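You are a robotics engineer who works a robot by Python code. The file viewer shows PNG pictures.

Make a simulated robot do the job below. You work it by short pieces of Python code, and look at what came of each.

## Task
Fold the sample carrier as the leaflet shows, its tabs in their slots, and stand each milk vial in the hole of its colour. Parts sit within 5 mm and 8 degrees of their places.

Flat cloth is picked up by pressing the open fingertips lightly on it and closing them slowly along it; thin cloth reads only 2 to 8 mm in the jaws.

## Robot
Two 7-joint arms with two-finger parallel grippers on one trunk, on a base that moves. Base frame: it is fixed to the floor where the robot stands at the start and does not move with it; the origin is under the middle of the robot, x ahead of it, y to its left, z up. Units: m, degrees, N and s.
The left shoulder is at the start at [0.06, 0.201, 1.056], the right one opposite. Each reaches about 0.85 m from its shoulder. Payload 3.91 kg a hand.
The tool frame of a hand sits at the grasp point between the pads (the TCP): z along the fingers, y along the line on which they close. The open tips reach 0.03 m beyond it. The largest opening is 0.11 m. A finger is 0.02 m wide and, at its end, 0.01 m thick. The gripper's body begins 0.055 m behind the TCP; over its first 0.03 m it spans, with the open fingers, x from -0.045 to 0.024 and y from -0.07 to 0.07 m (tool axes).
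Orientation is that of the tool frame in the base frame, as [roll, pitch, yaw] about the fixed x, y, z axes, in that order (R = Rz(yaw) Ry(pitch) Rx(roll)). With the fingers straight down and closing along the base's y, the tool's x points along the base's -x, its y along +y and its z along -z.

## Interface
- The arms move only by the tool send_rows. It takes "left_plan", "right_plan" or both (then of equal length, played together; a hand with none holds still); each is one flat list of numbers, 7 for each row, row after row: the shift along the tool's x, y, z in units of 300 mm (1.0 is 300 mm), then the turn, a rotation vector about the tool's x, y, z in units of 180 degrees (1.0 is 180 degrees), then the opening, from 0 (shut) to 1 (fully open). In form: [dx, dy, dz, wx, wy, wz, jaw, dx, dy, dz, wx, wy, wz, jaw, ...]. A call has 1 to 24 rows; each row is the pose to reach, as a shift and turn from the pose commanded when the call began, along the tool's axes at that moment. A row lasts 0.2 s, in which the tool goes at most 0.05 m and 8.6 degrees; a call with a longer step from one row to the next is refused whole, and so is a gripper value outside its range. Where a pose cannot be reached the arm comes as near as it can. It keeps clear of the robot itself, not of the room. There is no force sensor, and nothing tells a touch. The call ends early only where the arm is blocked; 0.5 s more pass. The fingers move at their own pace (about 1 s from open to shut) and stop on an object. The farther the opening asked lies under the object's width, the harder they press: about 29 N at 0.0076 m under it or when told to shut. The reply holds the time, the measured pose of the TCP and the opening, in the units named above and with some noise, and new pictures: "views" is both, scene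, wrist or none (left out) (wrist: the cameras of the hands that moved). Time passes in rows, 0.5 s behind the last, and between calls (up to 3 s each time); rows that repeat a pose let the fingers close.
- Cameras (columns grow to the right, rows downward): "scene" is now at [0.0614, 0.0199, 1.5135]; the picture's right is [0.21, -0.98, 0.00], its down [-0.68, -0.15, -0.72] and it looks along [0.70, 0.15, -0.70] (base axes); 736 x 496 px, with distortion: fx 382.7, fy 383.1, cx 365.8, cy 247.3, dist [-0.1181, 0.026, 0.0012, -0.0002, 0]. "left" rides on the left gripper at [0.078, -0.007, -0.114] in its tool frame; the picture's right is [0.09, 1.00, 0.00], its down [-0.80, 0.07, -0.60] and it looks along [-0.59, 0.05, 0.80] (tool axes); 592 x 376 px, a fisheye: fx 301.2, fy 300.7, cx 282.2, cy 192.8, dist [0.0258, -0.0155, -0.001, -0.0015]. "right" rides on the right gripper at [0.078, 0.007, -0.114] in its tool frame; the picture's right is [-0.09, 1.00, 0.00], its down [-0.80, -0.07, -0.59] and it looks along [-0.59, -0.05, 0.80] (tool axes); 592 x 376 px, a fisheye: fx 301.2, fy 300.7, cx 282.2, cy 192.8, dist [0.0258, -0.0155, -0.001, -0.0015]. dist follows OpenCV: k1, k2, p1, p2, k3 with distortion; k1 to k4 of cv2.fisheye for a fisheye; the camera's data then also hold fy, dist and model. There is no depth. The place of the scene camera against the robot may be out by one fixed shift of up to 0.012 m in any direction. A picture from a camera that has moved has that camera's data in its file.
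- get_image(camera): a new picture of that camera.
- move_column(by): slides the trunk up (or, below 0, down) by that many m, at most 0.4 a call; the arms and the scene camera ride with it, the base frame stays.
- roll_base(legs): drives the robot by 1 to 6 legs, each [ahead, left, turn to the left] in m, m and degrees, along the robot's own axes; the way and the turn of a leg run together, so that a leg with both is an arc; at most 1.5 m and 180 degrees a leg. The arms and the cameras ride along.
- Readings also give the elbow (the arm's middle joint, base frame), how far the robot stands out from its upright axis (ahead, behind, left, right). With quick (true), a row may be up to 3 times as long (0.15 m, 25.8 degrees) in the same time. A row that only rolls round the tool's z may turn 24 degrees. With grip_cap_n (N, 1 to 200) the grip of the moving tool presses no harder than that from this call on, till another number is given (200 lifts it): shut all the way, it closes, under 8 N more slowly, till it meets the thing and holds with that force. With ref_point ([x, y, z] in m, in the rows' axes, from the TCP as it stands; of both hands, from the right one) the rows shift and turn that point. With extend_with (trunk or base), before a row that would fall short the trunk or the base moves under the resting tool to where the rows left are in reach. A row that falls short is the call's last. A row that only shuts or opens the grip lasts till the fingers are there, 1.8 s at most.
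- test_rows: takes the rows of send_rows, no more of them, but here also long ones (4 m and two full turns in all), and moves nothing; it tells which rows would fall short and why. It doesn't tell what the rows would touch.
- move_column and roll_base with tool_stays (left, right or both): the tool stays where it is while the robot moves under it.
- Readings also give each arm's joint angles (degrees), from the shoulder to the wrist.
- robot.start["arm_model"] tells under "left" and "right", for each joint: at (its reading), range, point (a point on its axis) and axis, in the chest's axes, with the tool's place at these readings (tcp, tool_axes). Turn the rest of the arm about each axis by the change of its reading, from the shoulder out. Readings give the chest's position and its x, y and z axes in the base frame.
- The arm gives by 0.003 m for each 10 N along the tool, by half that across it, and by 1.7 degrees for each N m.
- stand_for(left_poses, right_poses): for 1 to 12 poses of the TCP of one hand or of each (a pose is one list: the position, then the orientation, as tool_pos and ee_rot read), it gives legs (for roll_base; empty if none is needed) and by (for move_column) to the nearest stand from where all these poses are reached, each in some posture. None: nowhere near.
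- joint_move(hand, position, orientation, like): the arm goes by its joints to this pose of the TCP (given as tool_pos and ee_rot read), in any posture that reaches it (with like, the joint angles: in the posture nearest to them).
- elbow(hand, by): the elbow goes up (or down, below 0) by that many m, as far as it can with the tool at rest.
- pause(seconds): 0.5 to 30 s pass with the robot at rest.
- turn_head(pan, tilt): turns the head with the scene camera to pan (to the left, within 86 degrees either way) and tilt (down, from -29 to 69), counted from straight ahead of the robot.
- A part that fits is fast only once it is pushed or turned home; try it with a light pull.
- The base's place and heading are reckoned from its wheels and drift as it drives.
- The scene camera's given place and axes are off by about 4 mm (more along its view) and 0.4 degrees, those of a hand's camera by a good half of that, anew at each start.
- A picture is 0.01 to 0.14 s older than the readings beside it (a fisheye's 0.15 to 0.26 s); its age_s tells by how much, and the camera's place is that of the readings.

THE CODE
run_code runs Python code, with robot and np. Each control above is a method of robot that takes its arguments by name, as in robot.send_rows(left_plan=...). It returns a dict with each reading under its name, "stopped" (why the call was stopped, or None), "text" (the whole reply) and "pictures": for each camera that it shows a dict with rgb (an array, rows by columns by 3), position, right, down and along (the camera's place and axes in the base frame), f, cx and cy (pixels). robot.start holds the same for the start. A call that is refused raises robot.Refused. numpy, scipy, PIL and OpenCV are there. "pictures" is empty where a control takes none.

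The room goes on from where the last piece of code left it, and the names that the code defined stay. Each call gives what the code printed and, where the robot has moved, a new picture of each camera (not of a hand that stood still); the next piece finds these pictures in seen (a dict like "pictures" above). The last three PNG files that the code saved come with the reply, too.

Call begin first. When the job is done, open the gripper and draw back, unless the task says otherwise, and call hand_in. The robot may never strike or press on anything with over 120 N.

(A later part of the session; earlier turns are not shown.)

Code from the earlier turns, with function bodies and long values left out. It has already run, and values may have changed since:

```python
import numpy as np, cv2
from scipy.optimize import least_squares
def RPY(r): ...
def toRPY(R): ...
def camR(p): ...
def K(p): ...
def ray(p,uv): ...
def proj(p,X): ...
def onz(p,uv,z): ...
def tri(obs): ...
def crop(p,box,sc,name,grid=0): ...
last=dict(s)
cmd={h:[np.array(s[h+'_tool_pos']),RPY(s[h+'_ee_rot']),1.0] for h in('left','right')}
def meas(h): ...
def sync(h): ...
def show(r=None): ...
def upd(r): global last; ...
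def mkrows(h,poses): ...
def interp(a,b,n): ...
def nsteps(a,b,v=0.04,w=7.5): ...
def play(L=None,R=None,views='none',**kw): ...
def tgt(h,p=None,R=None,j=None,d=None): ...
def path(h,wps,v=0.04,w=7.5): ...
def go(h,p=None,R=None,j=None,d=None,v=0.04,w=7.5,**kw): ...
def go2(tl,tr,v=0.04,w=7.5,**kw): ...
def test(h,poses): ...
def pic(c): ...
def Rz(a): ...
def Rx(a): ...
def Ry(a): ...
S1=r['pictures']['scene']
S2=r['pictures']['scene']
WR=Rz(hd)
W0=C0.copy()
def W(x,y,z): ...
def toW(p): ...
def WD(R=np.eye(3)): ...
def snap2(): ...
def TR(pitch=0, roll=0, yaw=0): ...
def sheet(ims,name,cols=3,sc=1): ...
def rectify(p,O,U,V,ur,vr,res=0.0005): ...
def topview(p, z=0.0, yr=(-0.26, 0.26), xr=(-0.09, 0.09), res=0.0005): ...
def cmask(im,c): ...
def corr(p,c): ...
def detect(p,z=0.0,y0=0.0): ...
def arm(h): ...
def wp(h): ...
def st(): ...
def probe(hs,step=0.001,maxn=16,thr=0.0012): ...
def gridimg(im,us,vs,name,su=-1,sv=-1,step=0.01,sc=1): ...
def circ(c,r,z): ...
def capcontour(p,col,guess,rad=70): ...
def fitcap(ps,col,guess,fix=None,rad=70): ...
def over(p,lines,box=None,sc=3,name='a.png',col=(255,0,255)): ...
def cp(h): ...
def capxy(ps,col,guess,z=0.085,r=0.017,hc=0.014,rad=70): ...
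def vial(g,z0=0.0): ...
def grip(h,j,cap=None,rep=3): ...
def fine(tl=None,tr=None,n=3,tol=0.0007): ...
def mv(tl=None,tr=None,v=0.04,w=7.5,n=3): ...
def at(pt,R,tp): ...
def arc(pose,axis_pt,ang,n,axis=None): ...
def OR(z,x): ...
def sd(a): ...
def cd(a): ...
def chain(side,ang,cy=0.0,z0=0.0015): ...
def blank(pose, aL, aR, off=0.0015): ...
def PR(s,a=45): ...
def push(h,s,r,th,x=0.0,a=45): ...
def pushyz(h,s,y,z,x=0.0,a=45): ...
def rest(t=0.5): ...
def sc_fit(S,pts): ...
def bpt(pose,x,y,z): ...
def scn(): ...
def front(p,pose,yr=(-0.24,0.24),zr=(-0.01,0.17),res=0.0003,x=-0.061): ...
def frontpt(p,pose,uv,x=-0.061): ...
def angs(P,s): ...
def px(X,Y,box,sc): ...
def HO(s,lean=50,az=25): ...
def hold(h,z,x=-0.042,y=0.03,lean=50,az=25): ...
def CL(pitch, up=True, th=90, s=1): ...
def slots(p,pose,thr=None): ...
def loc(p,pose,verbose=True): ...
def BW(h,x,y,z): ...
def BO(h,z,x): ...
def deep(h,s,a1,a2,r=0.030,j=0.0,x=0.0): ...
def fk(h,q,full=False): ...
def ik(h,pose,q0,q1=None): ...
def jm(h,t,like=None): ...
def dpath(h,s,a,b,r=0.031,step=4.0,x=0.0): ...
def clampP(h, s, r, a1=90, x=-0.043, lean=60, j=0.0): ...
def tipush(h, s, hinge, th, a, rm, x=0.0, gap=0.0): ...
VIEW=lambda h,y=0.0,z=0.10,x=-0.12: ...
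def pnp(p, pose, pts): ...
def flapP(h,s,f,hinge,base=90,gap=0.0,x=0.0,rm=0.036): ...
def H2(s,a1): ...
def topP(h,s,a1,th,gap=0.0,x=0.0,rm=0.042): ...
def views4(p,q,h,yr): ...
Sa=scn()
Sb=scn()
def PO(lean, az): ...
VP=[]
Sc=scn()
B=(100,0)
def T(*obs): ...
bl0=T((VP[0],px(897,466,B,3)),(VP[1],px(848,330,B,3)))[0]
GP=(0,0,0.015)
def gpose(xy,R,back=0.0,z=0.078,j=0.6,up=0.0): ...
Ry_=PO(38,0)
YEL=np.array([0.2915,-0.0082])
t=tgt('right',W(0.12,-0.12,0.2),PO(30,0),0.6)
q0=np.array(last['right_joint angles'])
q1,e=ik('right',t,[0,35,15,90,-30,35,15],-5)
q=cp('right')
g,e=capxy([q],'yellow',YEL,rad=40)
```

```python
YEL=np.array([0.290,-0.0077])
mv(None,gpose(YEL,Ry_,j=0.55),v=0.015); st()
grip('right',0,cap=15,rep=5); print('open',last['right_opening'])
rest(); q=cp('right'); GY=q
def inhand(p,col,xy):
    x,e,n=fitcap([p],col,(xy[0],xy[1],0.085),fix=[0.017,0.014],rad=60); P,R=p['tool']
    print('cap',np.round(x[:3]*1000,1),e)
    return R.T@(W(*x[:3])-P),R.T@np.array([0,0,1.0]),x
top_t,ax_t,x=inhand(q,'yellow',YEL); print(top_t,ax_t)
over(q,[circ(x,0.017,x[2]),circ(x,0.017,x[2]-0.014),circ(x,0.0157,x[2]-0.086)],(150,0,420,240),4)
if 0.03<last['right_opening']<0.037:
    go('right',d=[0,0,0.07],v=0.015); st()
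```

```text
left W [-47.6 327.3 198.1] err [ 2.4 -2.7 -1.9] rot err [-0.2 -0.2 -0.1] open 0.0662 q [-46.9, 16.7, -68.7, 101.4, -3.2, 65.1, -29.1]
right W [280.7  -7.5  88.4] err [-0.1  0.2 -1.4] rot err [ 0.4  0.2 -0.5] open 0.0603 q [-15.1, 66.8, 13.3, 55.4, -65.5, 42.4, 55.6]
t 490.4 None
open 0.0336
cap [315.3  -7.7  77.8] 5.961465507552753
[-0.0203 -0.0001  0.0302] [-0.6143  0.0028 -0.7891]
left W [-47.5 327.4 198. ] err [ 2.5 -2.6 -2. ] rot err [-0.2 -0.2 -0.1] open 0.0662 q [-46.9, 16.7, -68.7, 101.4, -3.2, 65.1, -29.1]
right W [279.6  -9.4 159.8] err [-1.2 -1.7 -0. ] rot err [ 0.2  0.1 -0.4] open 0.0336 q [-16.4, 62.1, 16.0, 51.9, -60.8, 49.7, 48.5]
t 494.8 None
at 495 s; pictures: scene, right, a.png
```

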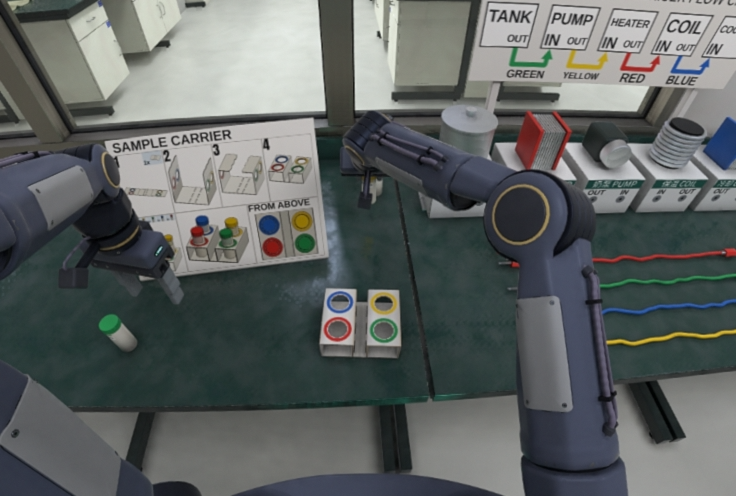

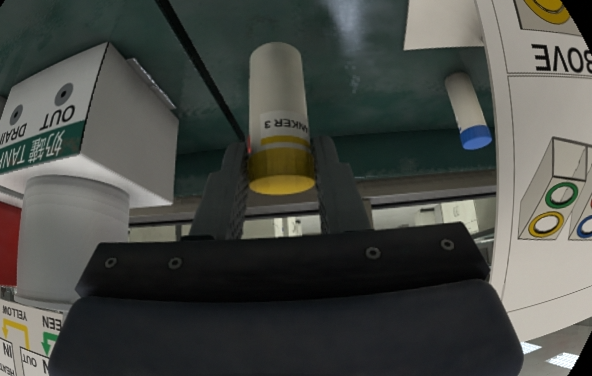

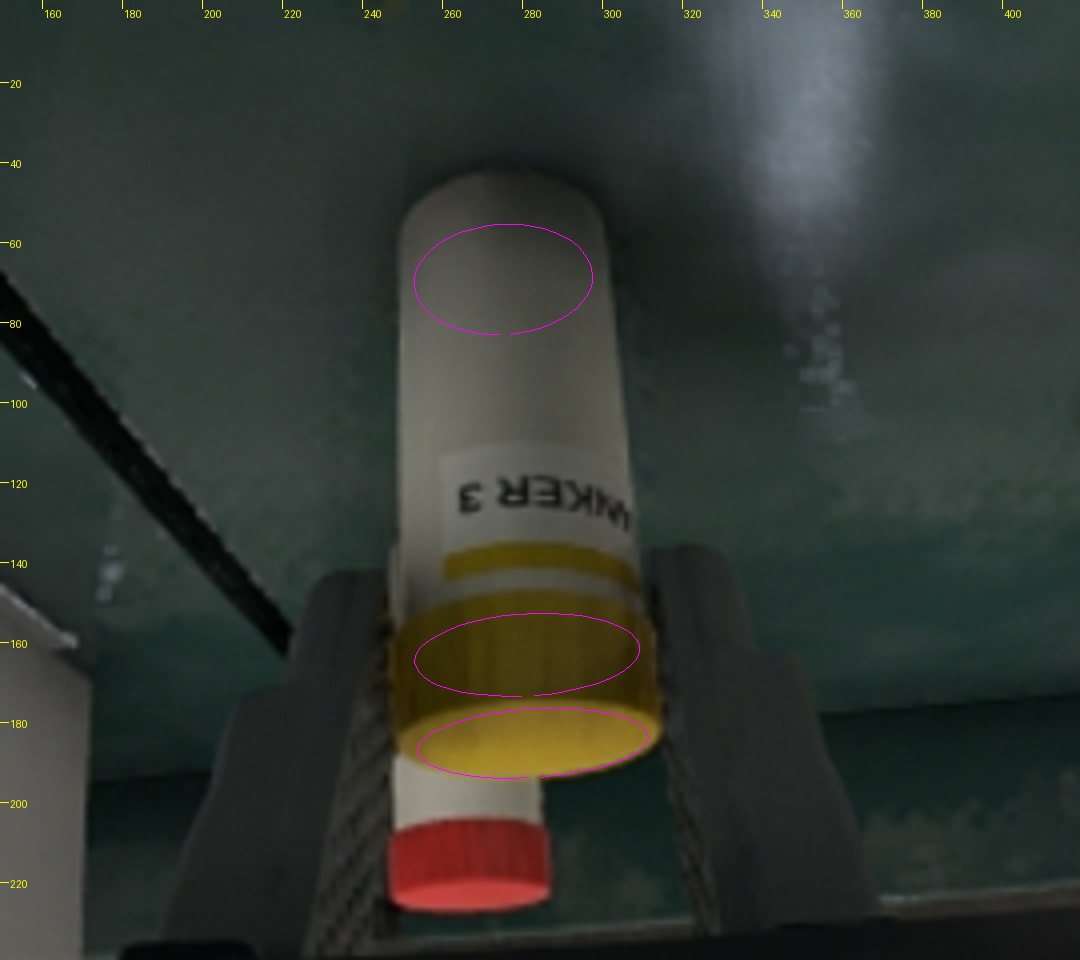

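```python
from scipy.spatial import ConvexHull
def sdist(p,pts3,uv):
    e=ConvexHull(proj(p,pts3)).equations; uv=np.array(uv,float).reshape(-1,2); return (uv@e[:,:2].T+e[:,2]).max(1)
Bx=(150,0)
body=[px(*a,Bx,4) for a in[(495,169),(440,181),(560,178),(400,230),(604,222),(398,400),(622,400)]]
capt=[px(*a,Bx,4) for a in[(530,779),(397,745),(662,725),(530,702)]]
capb=[px(*a,Bx,4) for a in[(520,589),(440,603),(600,594)]]
def f(x):
    return np.r_[sdist(GY,np.r_[circ(x,x[2],-0.0015),circ(x,x[2],0.07)],body),sdist(GY,circ(x,0.017,x[3]),capt),sdist(GY,circ(x,0.017,x[3]-x[4]),capb)]
so=least_squares(f,[0.29,-0.0077,0.0157,0.085,0.014],x_scale=0.001); xv=so.x; print(xv,np.round(so.fun,1))
over(GY,[circ(xv,0.017,xv[3]),circ(xv,0.017,xv[3]-xv[4]),circ(xv,xv[2],-0.0015)],(150,0,420,240),4)
P,R=GY['tool']; bot_t=R.T@(W(xv[0],xv[1],-0.0015)-P); ax_t=R.T@np.array([0,0,1.0]); print(bot_t,ax_t)
```

```text
[ 0.2954 -0.0069  0.0165  0.0835  0.0145] [-0.4  0.2 -0.  -0.7  0.5  0.2  0.   0.1  1.1  0.6 -0.3 -0.2  0.5 -0.2]
[0.044  0.0003 0.0805] [-0.6143  0.0028 -0.7891]
at 495 s; pictures: a.png
```

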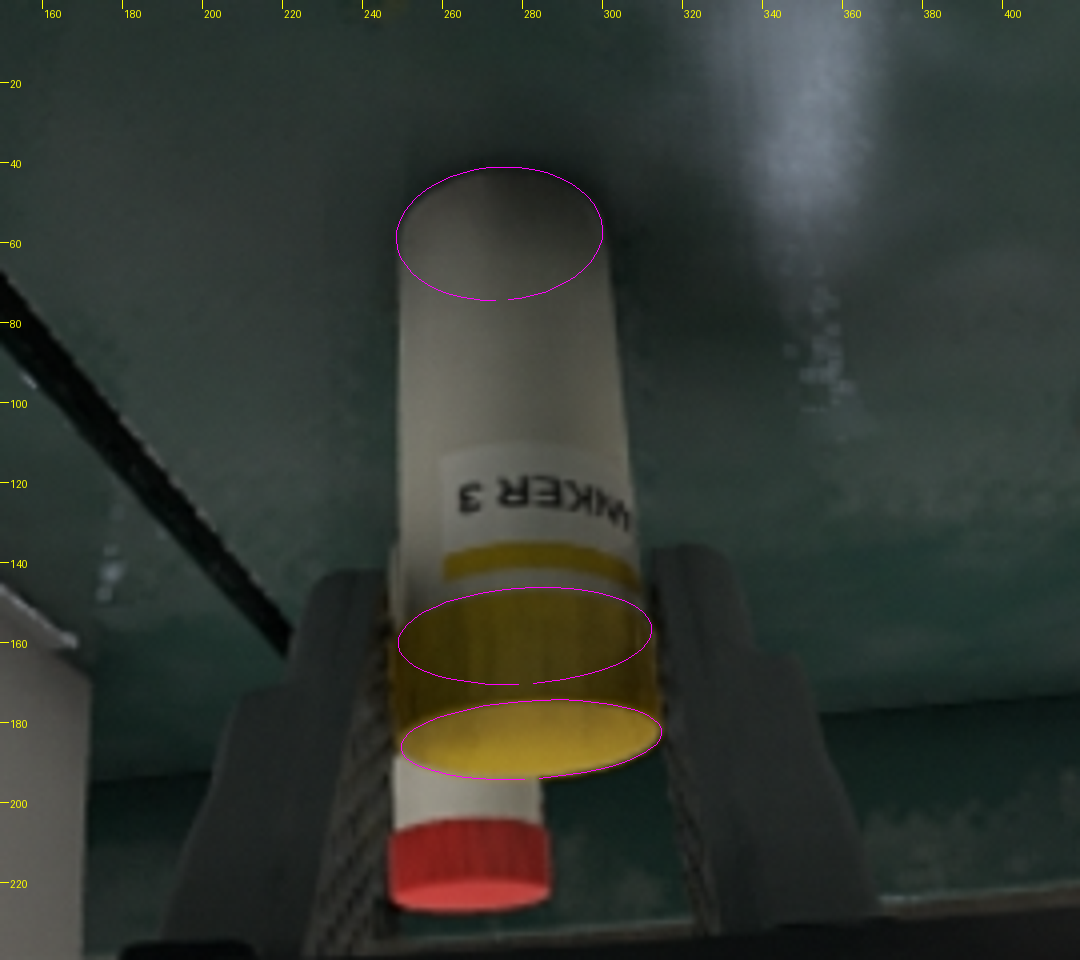

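```python
def rings(p,z,c0=(0,0.006)):
    im,us,vs=rectify(p,W(c0[0],c0[1],z),WR[:,1],WR[:,0],(-0.09,0.09),(-0.08,0.08),0.00025); out={}
    for c,(x,y) in {'blue':(0.0292,0.0417),'red':(-0.0292,0.0417),'yellow':(0.0292,-0.0417),'green':(-0.0292,-0.0417)}.items():
        m=cmask(im,c)&(np.hypot(us[None]-y,vs[:,None]-x)<0.038)
        m=cv2.morphologyEx(m.astype(np.uint8),cv2.MORPH_OPEN,np.ones((3,3)))
        cs,_=cv2.findContours(m,cv2.RETR_EXTERNAL,cv2.CHAIN_APPROX_NONE)
        cs=[k[:,0] for k in cs if len(k)>80]
        if not cs: continue
        pts=np.concatenate(cs).astype(float); pts=np.c_[vs[0]+pts[:,1]*0.00025,us[0]+pts[:,0]*0.00025]
        best=None; rng=np.random.default_rng(0)
        for _ in range(400):
            a=pts[rng.choice(len(pts),3,replace=False)]
            try: so=np.linalg.solve(np.c_[2*a,np.ones(3)],(a**2).sum(1))
            except: continue
            r=np.sqrt(so[2]+so[0]**2+so[1]**2)
            if not 0.0235<r<0.028: continue
            inl=np.abs(np.linalg.norm(pts-so[:2],axis=1)-r)<0.0005
            if best is None or inl.sum()>best.sum(): best=inl
        if best is None or best.sum()<150: continue
        a=pts[best]; so=np.linalg.lstsq(np.c_[2*a,np.ones(len(a))],(a**2).sum(1),rcond=None)[0]
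        out[c]=(so[0]+c0[0],so[1]+c0[1],np.sqrt(so[2]+so[0]**2+so[1]**2),int(best.sum()))
    return out
def pr_(o): print({k:(round(v[0]*1000,1),round(v[1]*1000,1),round(v[2]*1000,1),v[3]) for k,v in o.items()})
Sd=scn(); o=rings(Sd,0.048); pr_(o)
hy=np.array(o['yellow'][:2])
def vpose(h,xy,z,R,bot): return (at((xy[0],xy[1],z),R,bot),R,0)
Rv=GY['tool'][1]
t1=vpose('right',hy+[0.05,0],0.075,Rv,bot_t); t2=vpose('right',hy,0.065,Rv,bot_t)
tl=tgt('left',W(0.03,0.10,0.115),PO(60,-90),1.0); tl0=tgt('left',W(-0.0,0.2,0.17),PO(35,-70),1.0)
print(test('right',[t1,t2]),test('left',[tl0,tl]))
mv(None,t1,v=0.025,n=0); rest(); q=cp('right'); pr_(rings(q,0.0465))
mv(tl0,t2,v=0.025,n=0); mv(tl,t2,v=0.025); rest(); q=cp('right'); p=cp('left'); st()
pr_(rings(q,0.0465)); pr_(rings(p,0.048))
```

```text
{'blue': (np.float64(27.1), np.float64(46.7), np.float64(24.5), 559), 'red': (np.float64(-31.6), np.float64(48.3), np.float64(24.6), 563), 'yellow': (np.float64(24.5), np.float64(-37.5), np.float64(24.5), 521), 'green': (np.float64(-34.2), np.float64(-35.8), np.float64(23.8), 532)}
every row is in reach every row is in reach
{}
left W [ 29.7  99.9 113.7] err [-0.3 -0.1 -1.3] rot err [ 0.4  0.4 -0.2] open 0.1098 q [-6.5, 39.7, -23.3, 99.1, 57.7, 70.5, -137.3]
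right W [ 10.2 -35.8 156.2] err [0.4 2.1 0.6] rot err [ 0.  0. -0.] open 0.0336 q [-29.1, 27.7, 10.0, 117.3, -77.8, 41.8, 95.3]
t 505.1 None
{'blue': (np.float64(25.8), np.float64(48.2), np.float64(25.2), 573), 'yellow': (np.float64(24.1), np.float64(-35.6), np.float64(25.3), 400)}
{'blue': (np.float64(25.0), np.float64(43.5), np.float64(25.1), 276), 'red': (np.float64(-33.0), np.float64(45.9), np.float64(24.7), 343), 'yellow': (np.float64(24.0), np.float64(-34.5), np.float64(24.2), 299)}
at 505 s; pictures: scene, right, left
```

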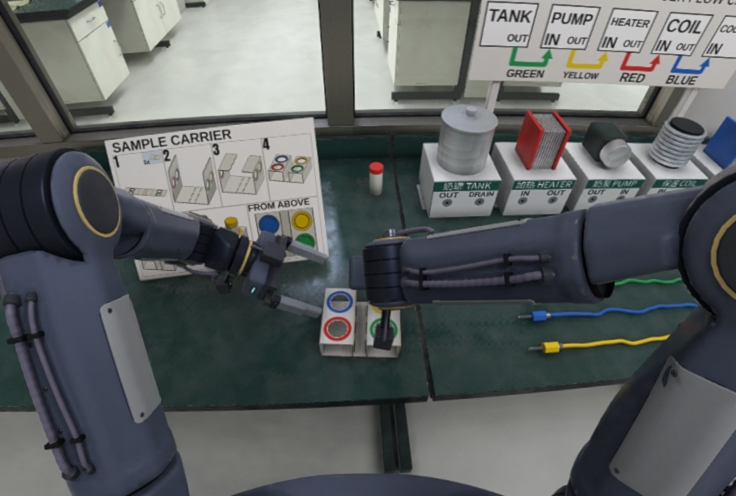

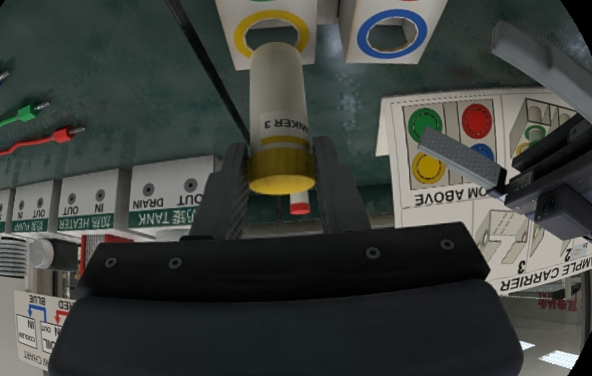

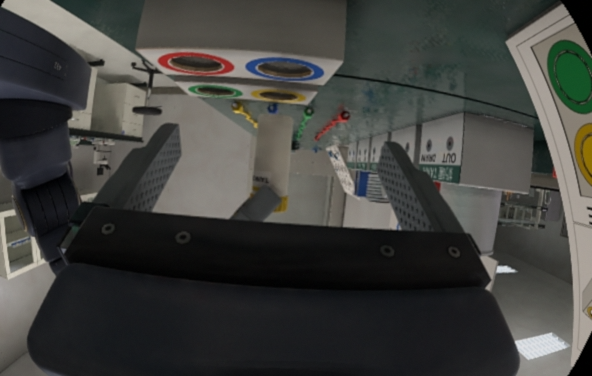

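```python
def sideview(p,c,z,name=None,half=0.035,zr=(-0.02,0.05),res=0.0001):
    # vertical plane through c facing the camera
    d=toW(p['position'])[:2]-np.array(c); d/=np.linalg.norm(d); u=np.array([-d[1],d[0],0])
    im,us,vs=rectify(p,W(c[0],c[1],z),WR@u,-WR[:,2],(-half,half),(-zr[1],-zr[0]),res)
    I=gridimg(im,us,vs,name,su=1,sv=-1,step=0.005); return np.array(I),u[:2]
def two(pa,ca,za,pb,cb,zb,name='a.png'):
    a,ua=sideview(pa,ca,za); b,ub=sideview(pb,cb,zb); sheet([a,b],name,2); print('u',np.round(ua,2),np.round(ub,2))
mv(None,vpose('right',(0.0241,-0.0356),0.052,Rv,bot_t),v=0.006); rest(); q=cp('right'); p=cp('left'); st()
oq=rings(q,0.0465); op=rings(p,0.048); pr_(oq); pr_(op)
P,R=q['tool']; print('bottom',toW(P+R@bot_t))
two(q,oq.get('yellow',(0.0241,-0.0356))[:2],0.0465,p,op.get('yellow',(0.024,-0.0345))[:2],0.048)
```

```text
left W [ 29.6 100.  113.7] err [-0.4 -0.  -1.3] rot err [ 0.4  0.4 -0.2] open 0.1098 q [-6.5, 39.7, -23.3, 99.1, 57.7, 70.5, -137.3]
right W [  8.9 -35.2 143.9] err [-0.5  0.9  1.3] rot err [0.1 0.1 0.1] open 0.0336 q [-29.4, 29.1, 9.1, 118.2, -80.7, 40.9, 98.7]
t 508.1 None
{'blue': (np.float64(25.1), np.float64(47.1), np.float64(25.1), 573), 'red': (np.float64(-33.1), np.float64(48.2), np.float64(25.4), 188), 'yellow': (np.float64(23.6), np.float64(-36.5), np.float64(25.3), 342)}
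{'blue': (np.float64(25.2), np.float64(43.7), np.float64(24.8), 304), 'red': (np.float64(-33.1), np.float64(45.8), np.float64(24.8), 350), 'yellow': (np.float64(24.1), np.float64(-34.5), np.float64(24.1), 252)}
bottom [ 0.0235 -0.0346  0.0533]
u [-0.06 -1.  ] [-1.   -0.02]
at 508 s; pictures: scene, right, a.png
```

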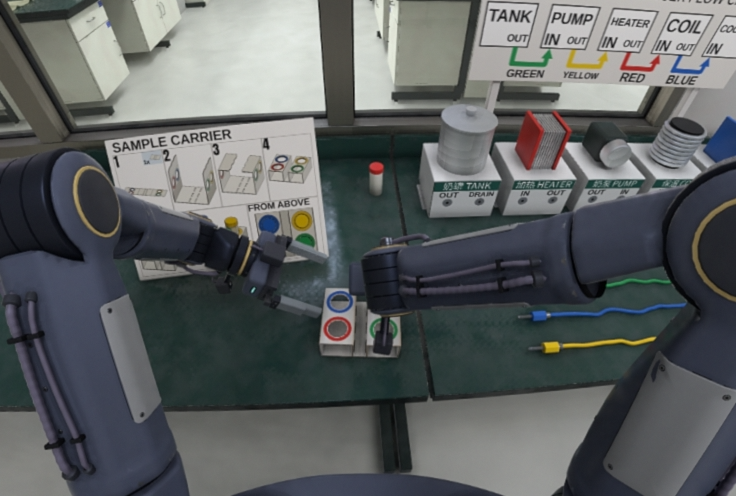

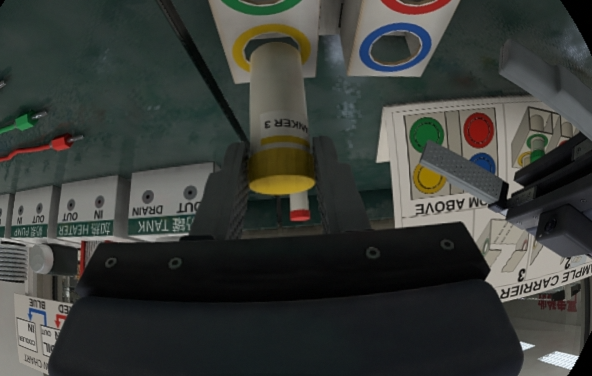

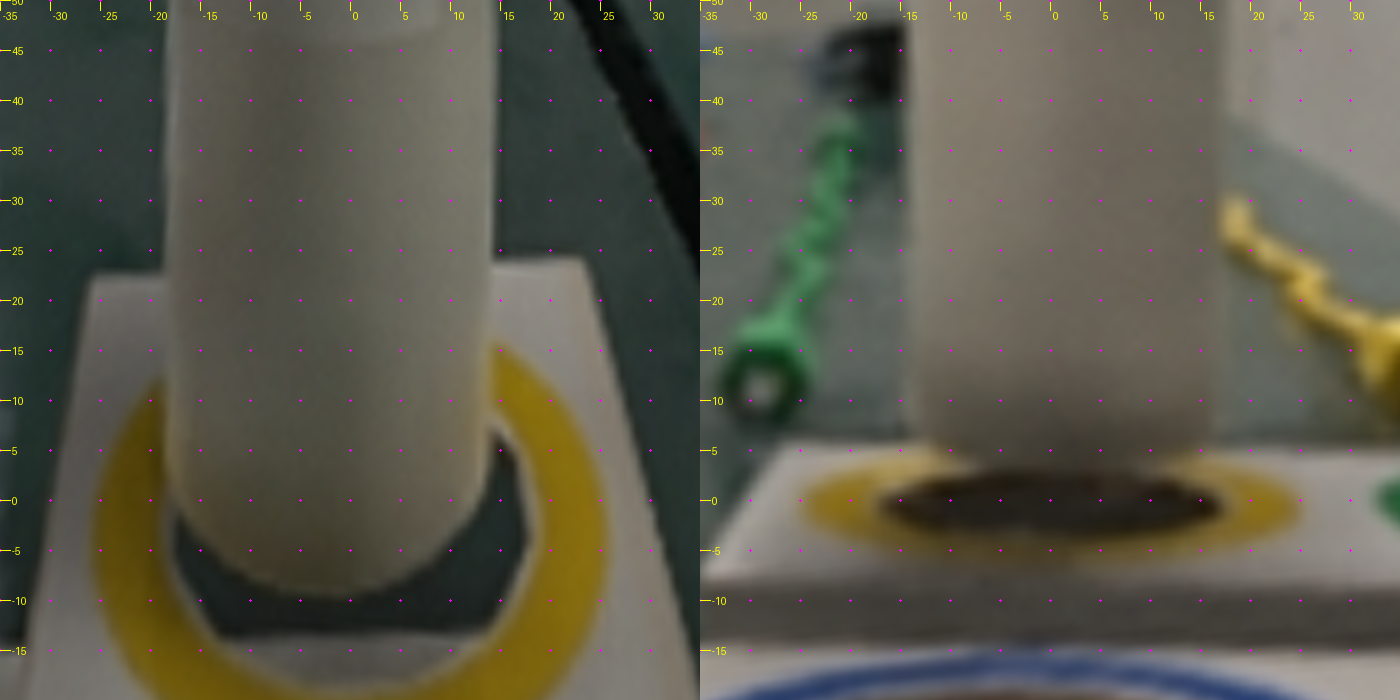

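```python
def nudge(h,d,n=4,tol=0.0005):
    P,R=meas(h); t=(P+WR@np.array(d),cmd[h][1],cmd[h][2])
    for _ in range(n):
        e=t[0]-meas(h)[0]
        if np.linalg.norm(e)<tol: break
        go(h,d=e*(1.0 if _==0 else 0.7),v=0.004)
    return t
nudge('right',(0.0014,-0.0021,-0.003)); rest(); q=cp('right'); p=cp('left'); st()
oq=rings(q,0.0465); op=rings(p,0.048); pr_(oq)
two(q,oq.get('yellow',(0.0236,-0.0365))[:2],0.0465,p,(0.024,-0.0345),0.048)
```

```text
left W [ 29.6 100.  113.7] err [-0.4 -0.  -1.3] rot err [ 0.4  0.4 -0.2] open 0.1098 q [-6.5, 39.7, -23.3, 99.1, 57.7, 70.5, -137.3]
right W [ 10.3 -36.6 140.6] err [-0.2  0.1  0.6] rot err [ 0.  0. -0.] open 0.0336 q [-29.3, 29.5, 8.8, 118.2, -81.5, 40.5, 99.3]
t 510.6 None
{'blue': (np.float64(25.0), np.float64(46.0), np.float64(25.1), 576), 'red': (np.float64(-33.4), np.float64(47.1), np.float64(25.5), 200), 'yellow': (np.float64(23.4), np.float64(-37.4), np.float64(25.2), 348)}
u [-0.06 -1.  ] [-1.   -0.02]
at 511 s; pictures: scene, a.png
```

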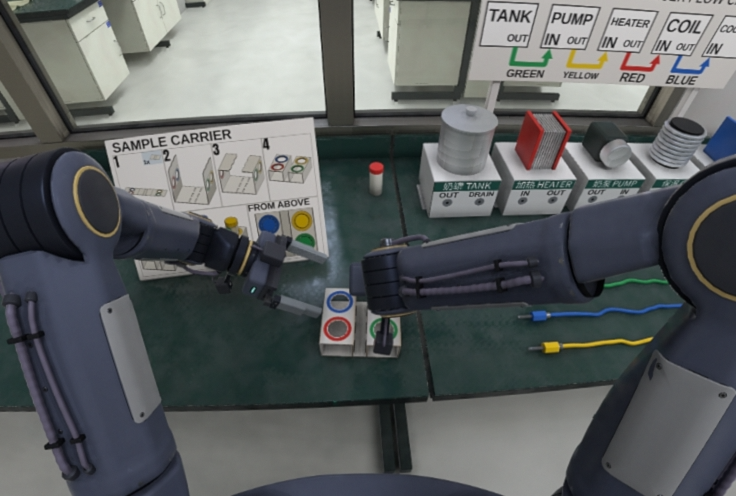

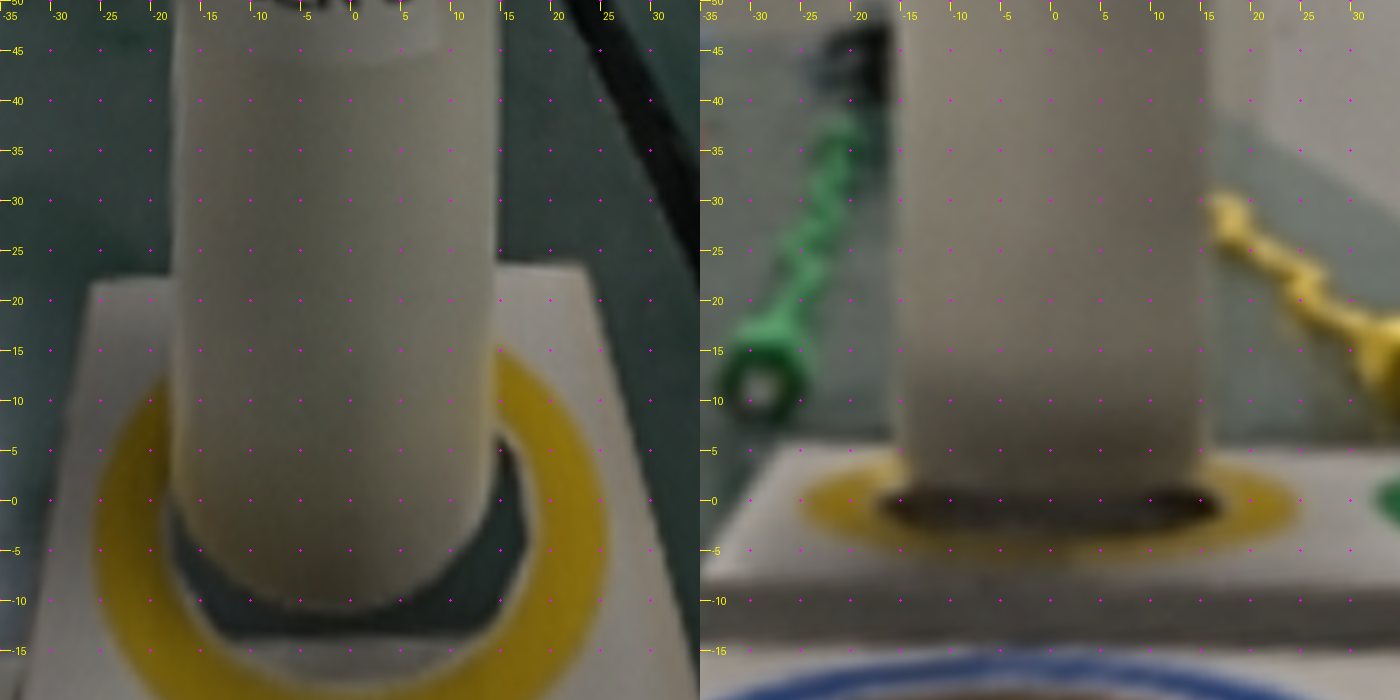

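```python
go('right',d=WR@np.array([0,-0.0018,-0.001]),v=0.004); rest(); q=cp('right'); p=cp('left'); st()
oq=rings(q,0.0465); pr_(oq)
two(q,oq.get('yellow',(0.0236,-0.0365))[:2],0.0465,p,(0.024,-0.0345),0.048)
```

```text
left W [ 29.6 100.  113.7] err [-0.4 -0.  -1.3] rot err [ 0.4  0.4 -0.2] open 0.1098 q [-6.5, 39.7, -23.3, 99.1, 57.7, 70.5, -137.3]
right W [  9.8 -38.2 139.9] err [-0.7  0.3  0.9] rot err [ 0.  0. -0.] open 0.0336 q [-29.1, 29.5, 8.7, 118.5, -81.7, 40.3, 99.4]
t 511.6 None
{'blue': (np.float64(26.6), np.float64(45.9), np.float64(25.2), 576), 'red': (np.float64(-31.9), np.float64(46.9), np.float64(25.6), 207), 'yellow': (np.float64(25.1), np.float64(-38.0), np.float64(25.4), 342)}
u [-0.05 -1.  ] [-1.   -0.02]
at 512 s; pictures: scene, a.png
```

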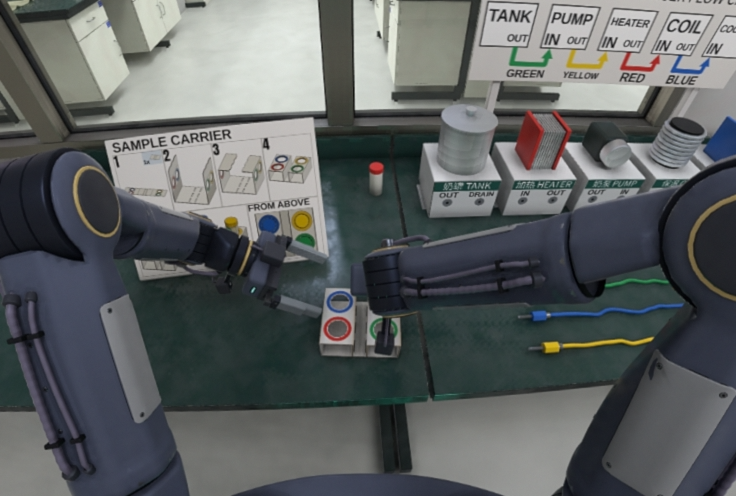

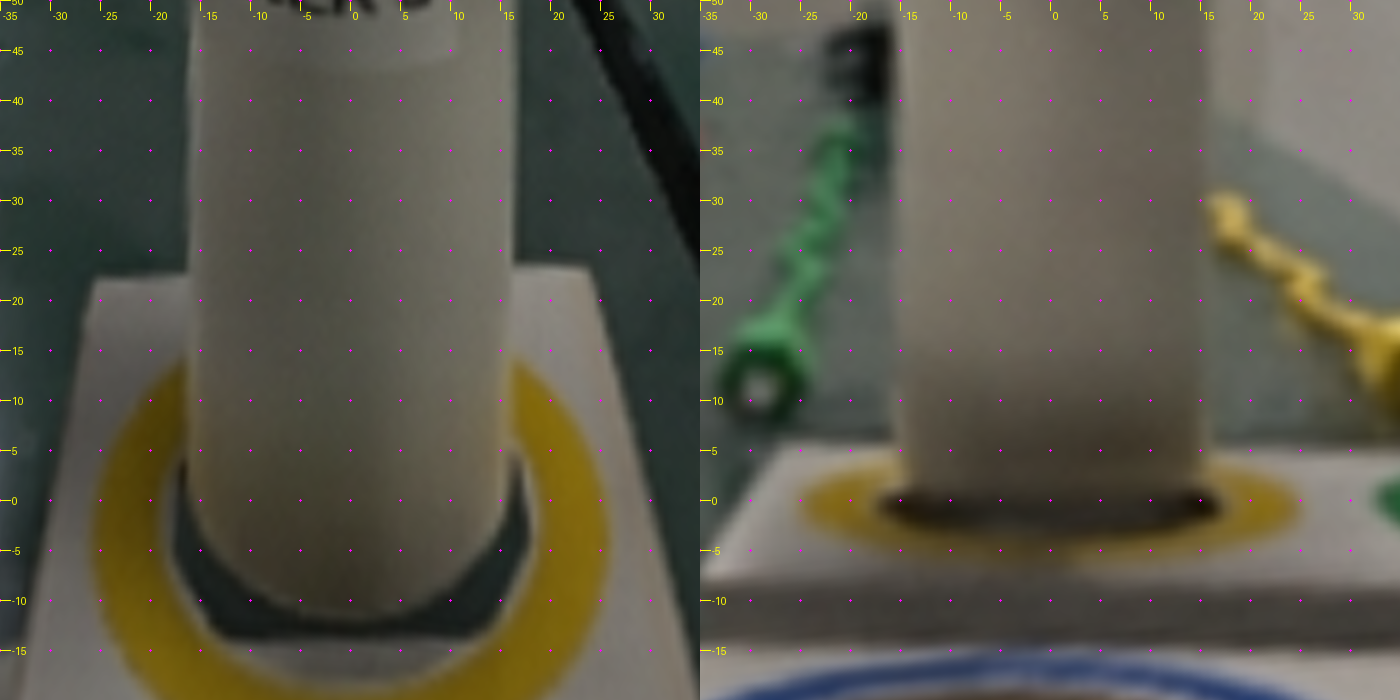

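```python
def lower(h,bot,zend,steps=(0.004,0.004,0.004),big=0.008,thr=0.003):
    e0=meas(h)[0][2]-cmd[h][0][2]; k=0
    while True:
        zc=toW(cmd[h][0]+cmd[h][1]@bot)[2]+e0
        if zc<=zend+1e-4: return True
        d=min(steps[k] if k<len(steps) else (big if zc-zend>0.012 else 0.002),zc-zend); k+=1
        go(h,d=[0,0,-d],v=0.002); P,R=meas(h); lag=P[2]-cmd[h][0][2]-e0
        print('bottom',np.round(toW(P+R@bot)*1000,1),'lag',round(lag*1000,1))
        if lag>thr or last['stopped']: return False
ok=lower('right',bot_t,0.001); print(ok); rest(); q=cp('right'); p=cp('left')
two(q,(0.0245,-0.038),0.0465,p,(0.024,-0.0345),0.048)
```

```text
bottom [ 25.6 -38.   45.6] lag 0.3
bottom [ 27.  -37.7  41. ] lag -0.3
bottom [ 25.8 -37.6  37. ] lag -0.3
bottom [ 26.3 -38.6  29.1] lag -0.1
bottom [ 25.1 -38.4  22.4] lag 1.1
bottom [ 24.5 -39.8  13.2] lag -0.1
bottom [ 25.3 -37.1   6.1] lag 0.8
bottom [ 23.2 -36.5   3.7] lag 0.5
bottom [ 23.9 -36.9   2.4] lag 1.1
bottom [ 25.3 -36.7   0.6] lag -0.4
True
u [-0.06 -1.  ] [-1.   -0.02]
at 521 s; pictures: scene, right, a.png
```

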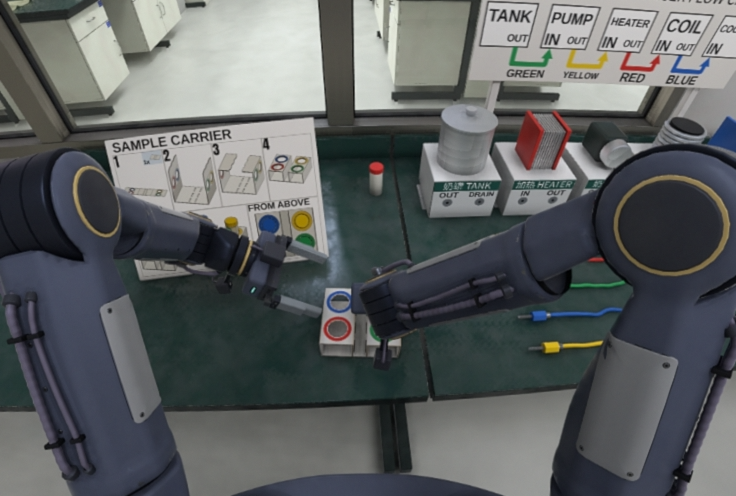

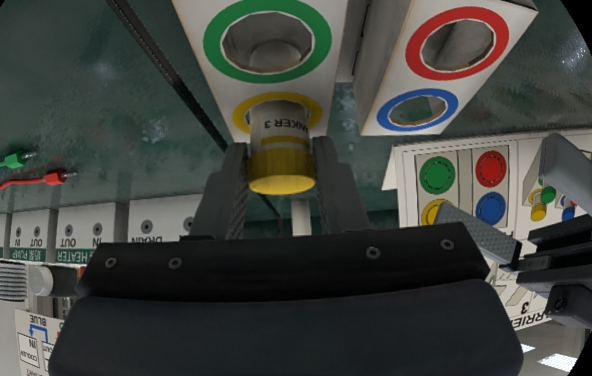

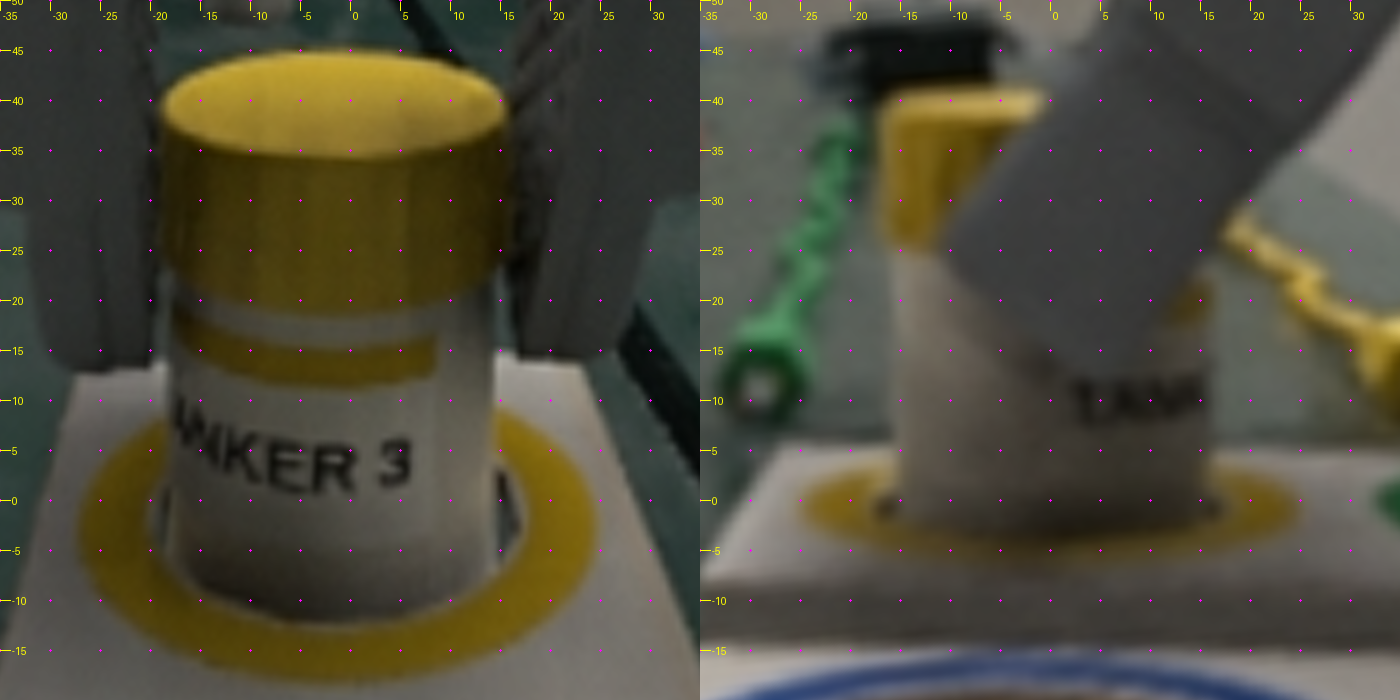

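```python
ok=lower('right',bot_t,-0.004,steps=(0.0015,)*5,thr=0.0018)
grip('right',0.5,rep=4); 
go('right',d=-cmd['right'][1][:,2]*0.03+np.array([0,0,0.03]),v=0.012); go('right',d=[0,0,0.05],v=0.02)
rest(); q=cp('right'); p=cp('left'); st()
two(q,(0.0245,-0.037),0.0465,p,(0.024,-0.0345),0.048)
```

```text
bottom [ 25.6 -37.    0.4] lag 1.2
bottom [ 25.7 -37.    0.4] lag 2.6
left W [ 29.6  99.9 113.7] err [-0.4 -0.1 -1.3] rot err [ 0.4  0.4 -0.2] open 0.1098 q [-6.5, 39.7, -23.3, 99.1, 57.7, 70.5, -137.2]
right W [ -9.4 -41.1 193.9] err [-1.5 -2.7  2.5] rot err [-0.2 -0.2 -0. ] open 0.0554 q [-30.4, 21.2, 12.1, 117.8, -70.0, 45.5, 88.4]
t 526.1 None
u [-0.03 -1.  ] [-1.   -0.02]
at 526 s; pictures: scene, right, a.png
```

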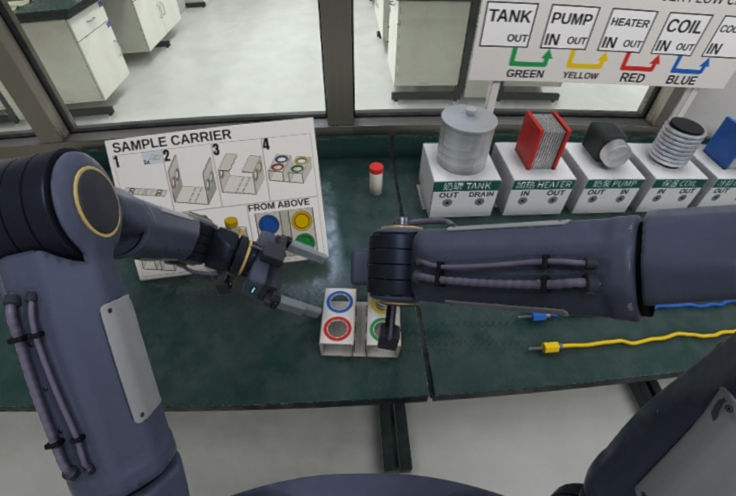

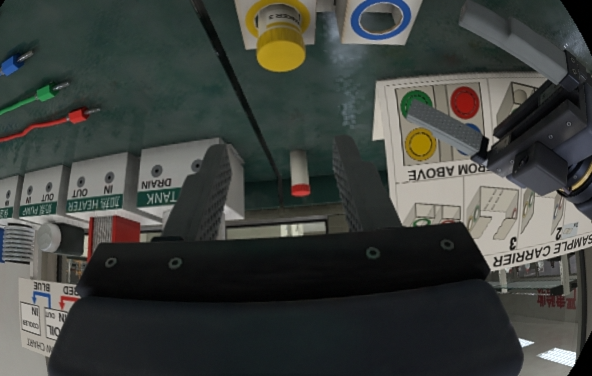

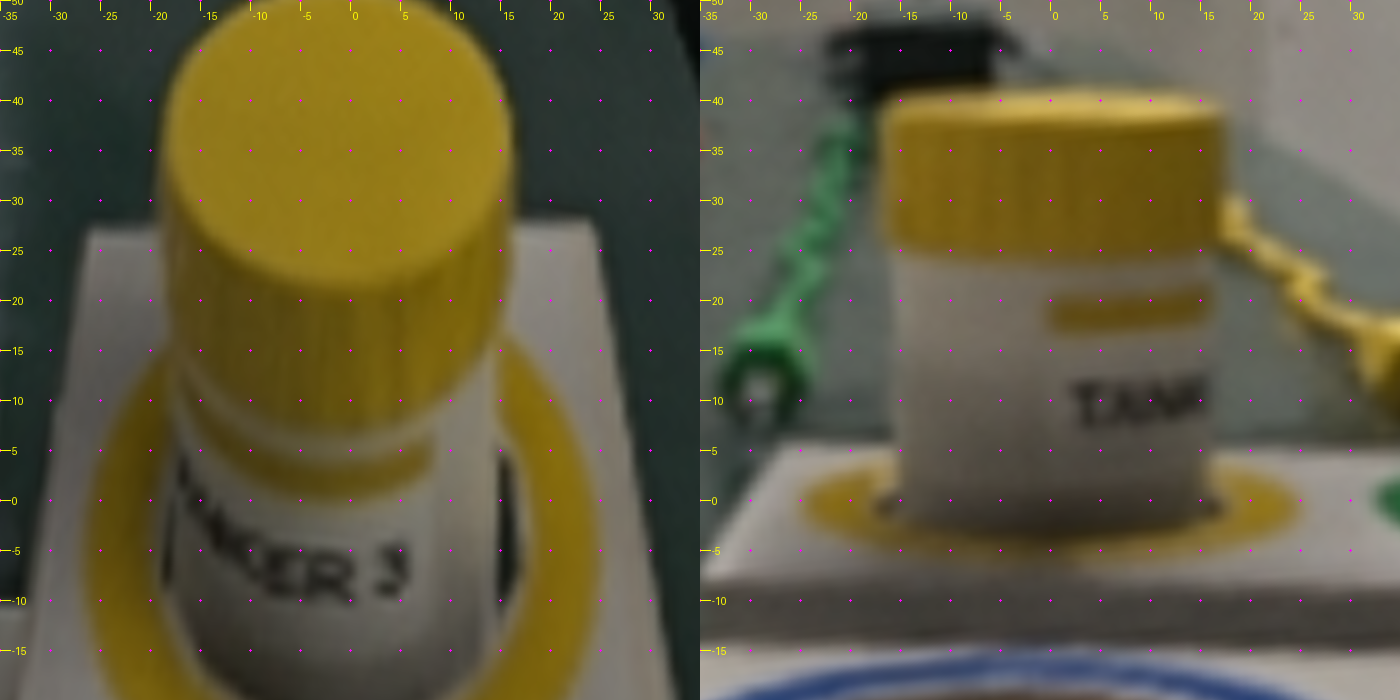

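```python
tr0=tgt('right',W(-0.04,-0.23,0.2),PO(30,50),1.0); tr=tgt('right',W(-0.034,-0.165,0.115),PO(60,90),1.0)
tl0=tgt('left',W(-0.03,0.27,0.2),TR(10,0,-40),0.6)
print(test('right',[tr0,tr]))
mv(tl0,tr0,n=0)
GRN=np.array([-0.0487,0.457])
mv(tgt('left',W(GRN[0],GRN[1],0.15),TR(),0.6),tr); rest(); p=cp('left'); st()
g,e=capxy([p],'green',GRN); print(g,e)
over(p,vial(g),(150,20,420,240),4)
```

```text
every row is in reach
left W [-47.6 456.8 150.3] err [ 1.1 -0.2  0.3] rot err [ 0.  -0.1  0.1] open 0.0661 q [-16.4, 28.0, -66.1, 91.5, 12.7, 62.1, -48.4]
right W [ -34.8 -164.7  114.7] err [-0.8  0.3 -0.3] rot err [0.  0.2 0. ] open 0.1095 q [28.0, 29.9, 11.9, 110.4, 37.9, 59.7, -132.1]
t 533.5 None
[-0.0481  0.4561] 0.731244108900617
at 533 s; pictures: scene, right, left, a.png
```

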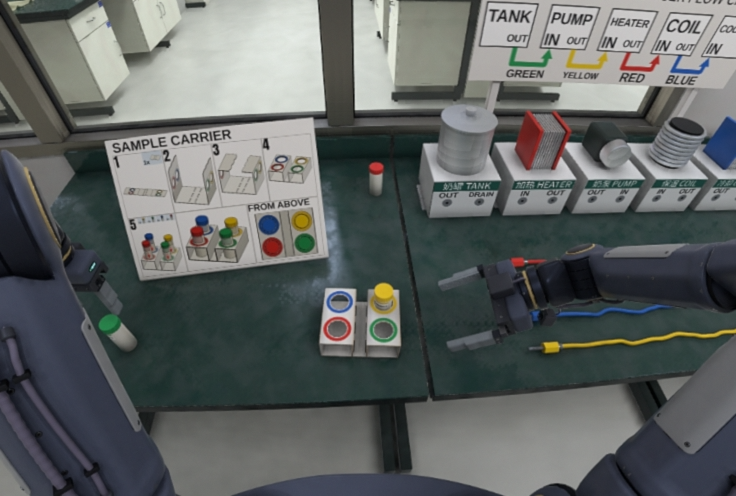

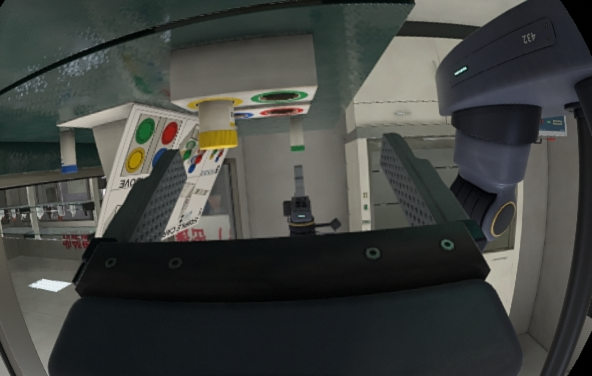

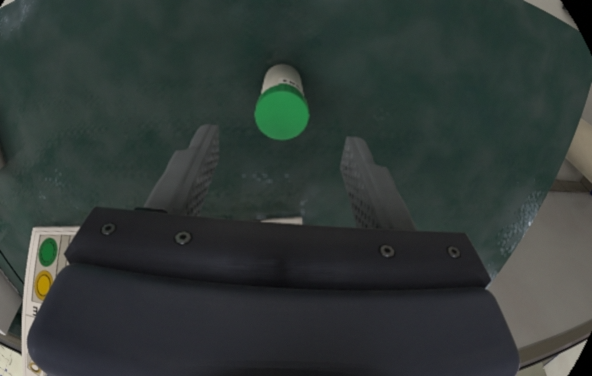

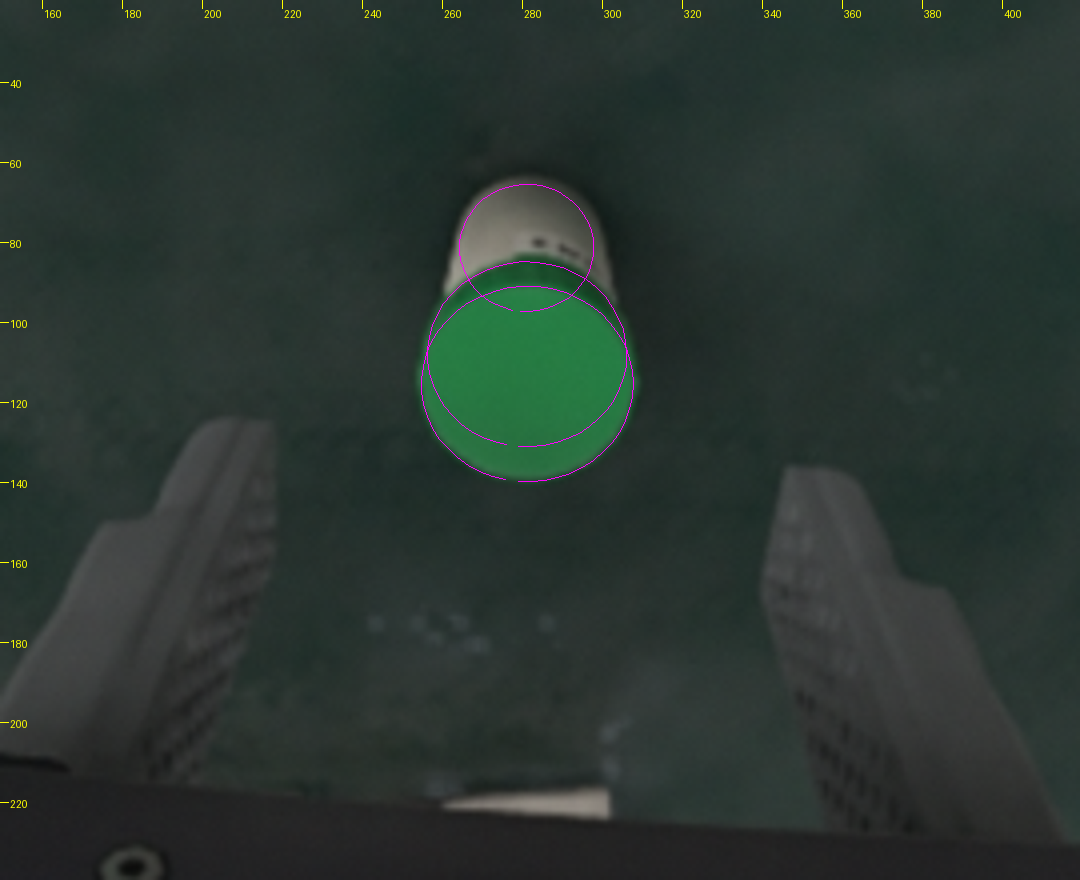

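```python
st()
import inspect
```

```text
left W [-47.6 456.8 150.3] err [ 1.1 -0.2  0.3] rot err [ 0.  -0.1  0.1] open 0.0661 q [-16.4, 28.0, -66.1, 91.5, 12.7, 62.1, -48.4]
right W [ -34.8 -164.7  114.7] err [-0.8  0.3 -0.3] rot err [0.  0.2 0. ] open 0.1095 q [28.0, 29.9, 11.9, 110.4, 37.9, 59.7, -132.1]
t 533.5 None
at 533 s; pictures: none, as the robot has not moved
```

```python
pl=cp('left'); ps=scn()
g2,e=capxy([pl],'green',g); print(g,g2,e)
over(pl,vial(g2),None,2,'a.png')
over(ps,vial(g2),None,2,'b.png')
print(GP)
```

```text
[-0.0481  0.4561] [-0.0482  0.456 ] 0.7665924555414618
(0, 0, 0.015)
at 533 s; pictures: a.png, b.png
```

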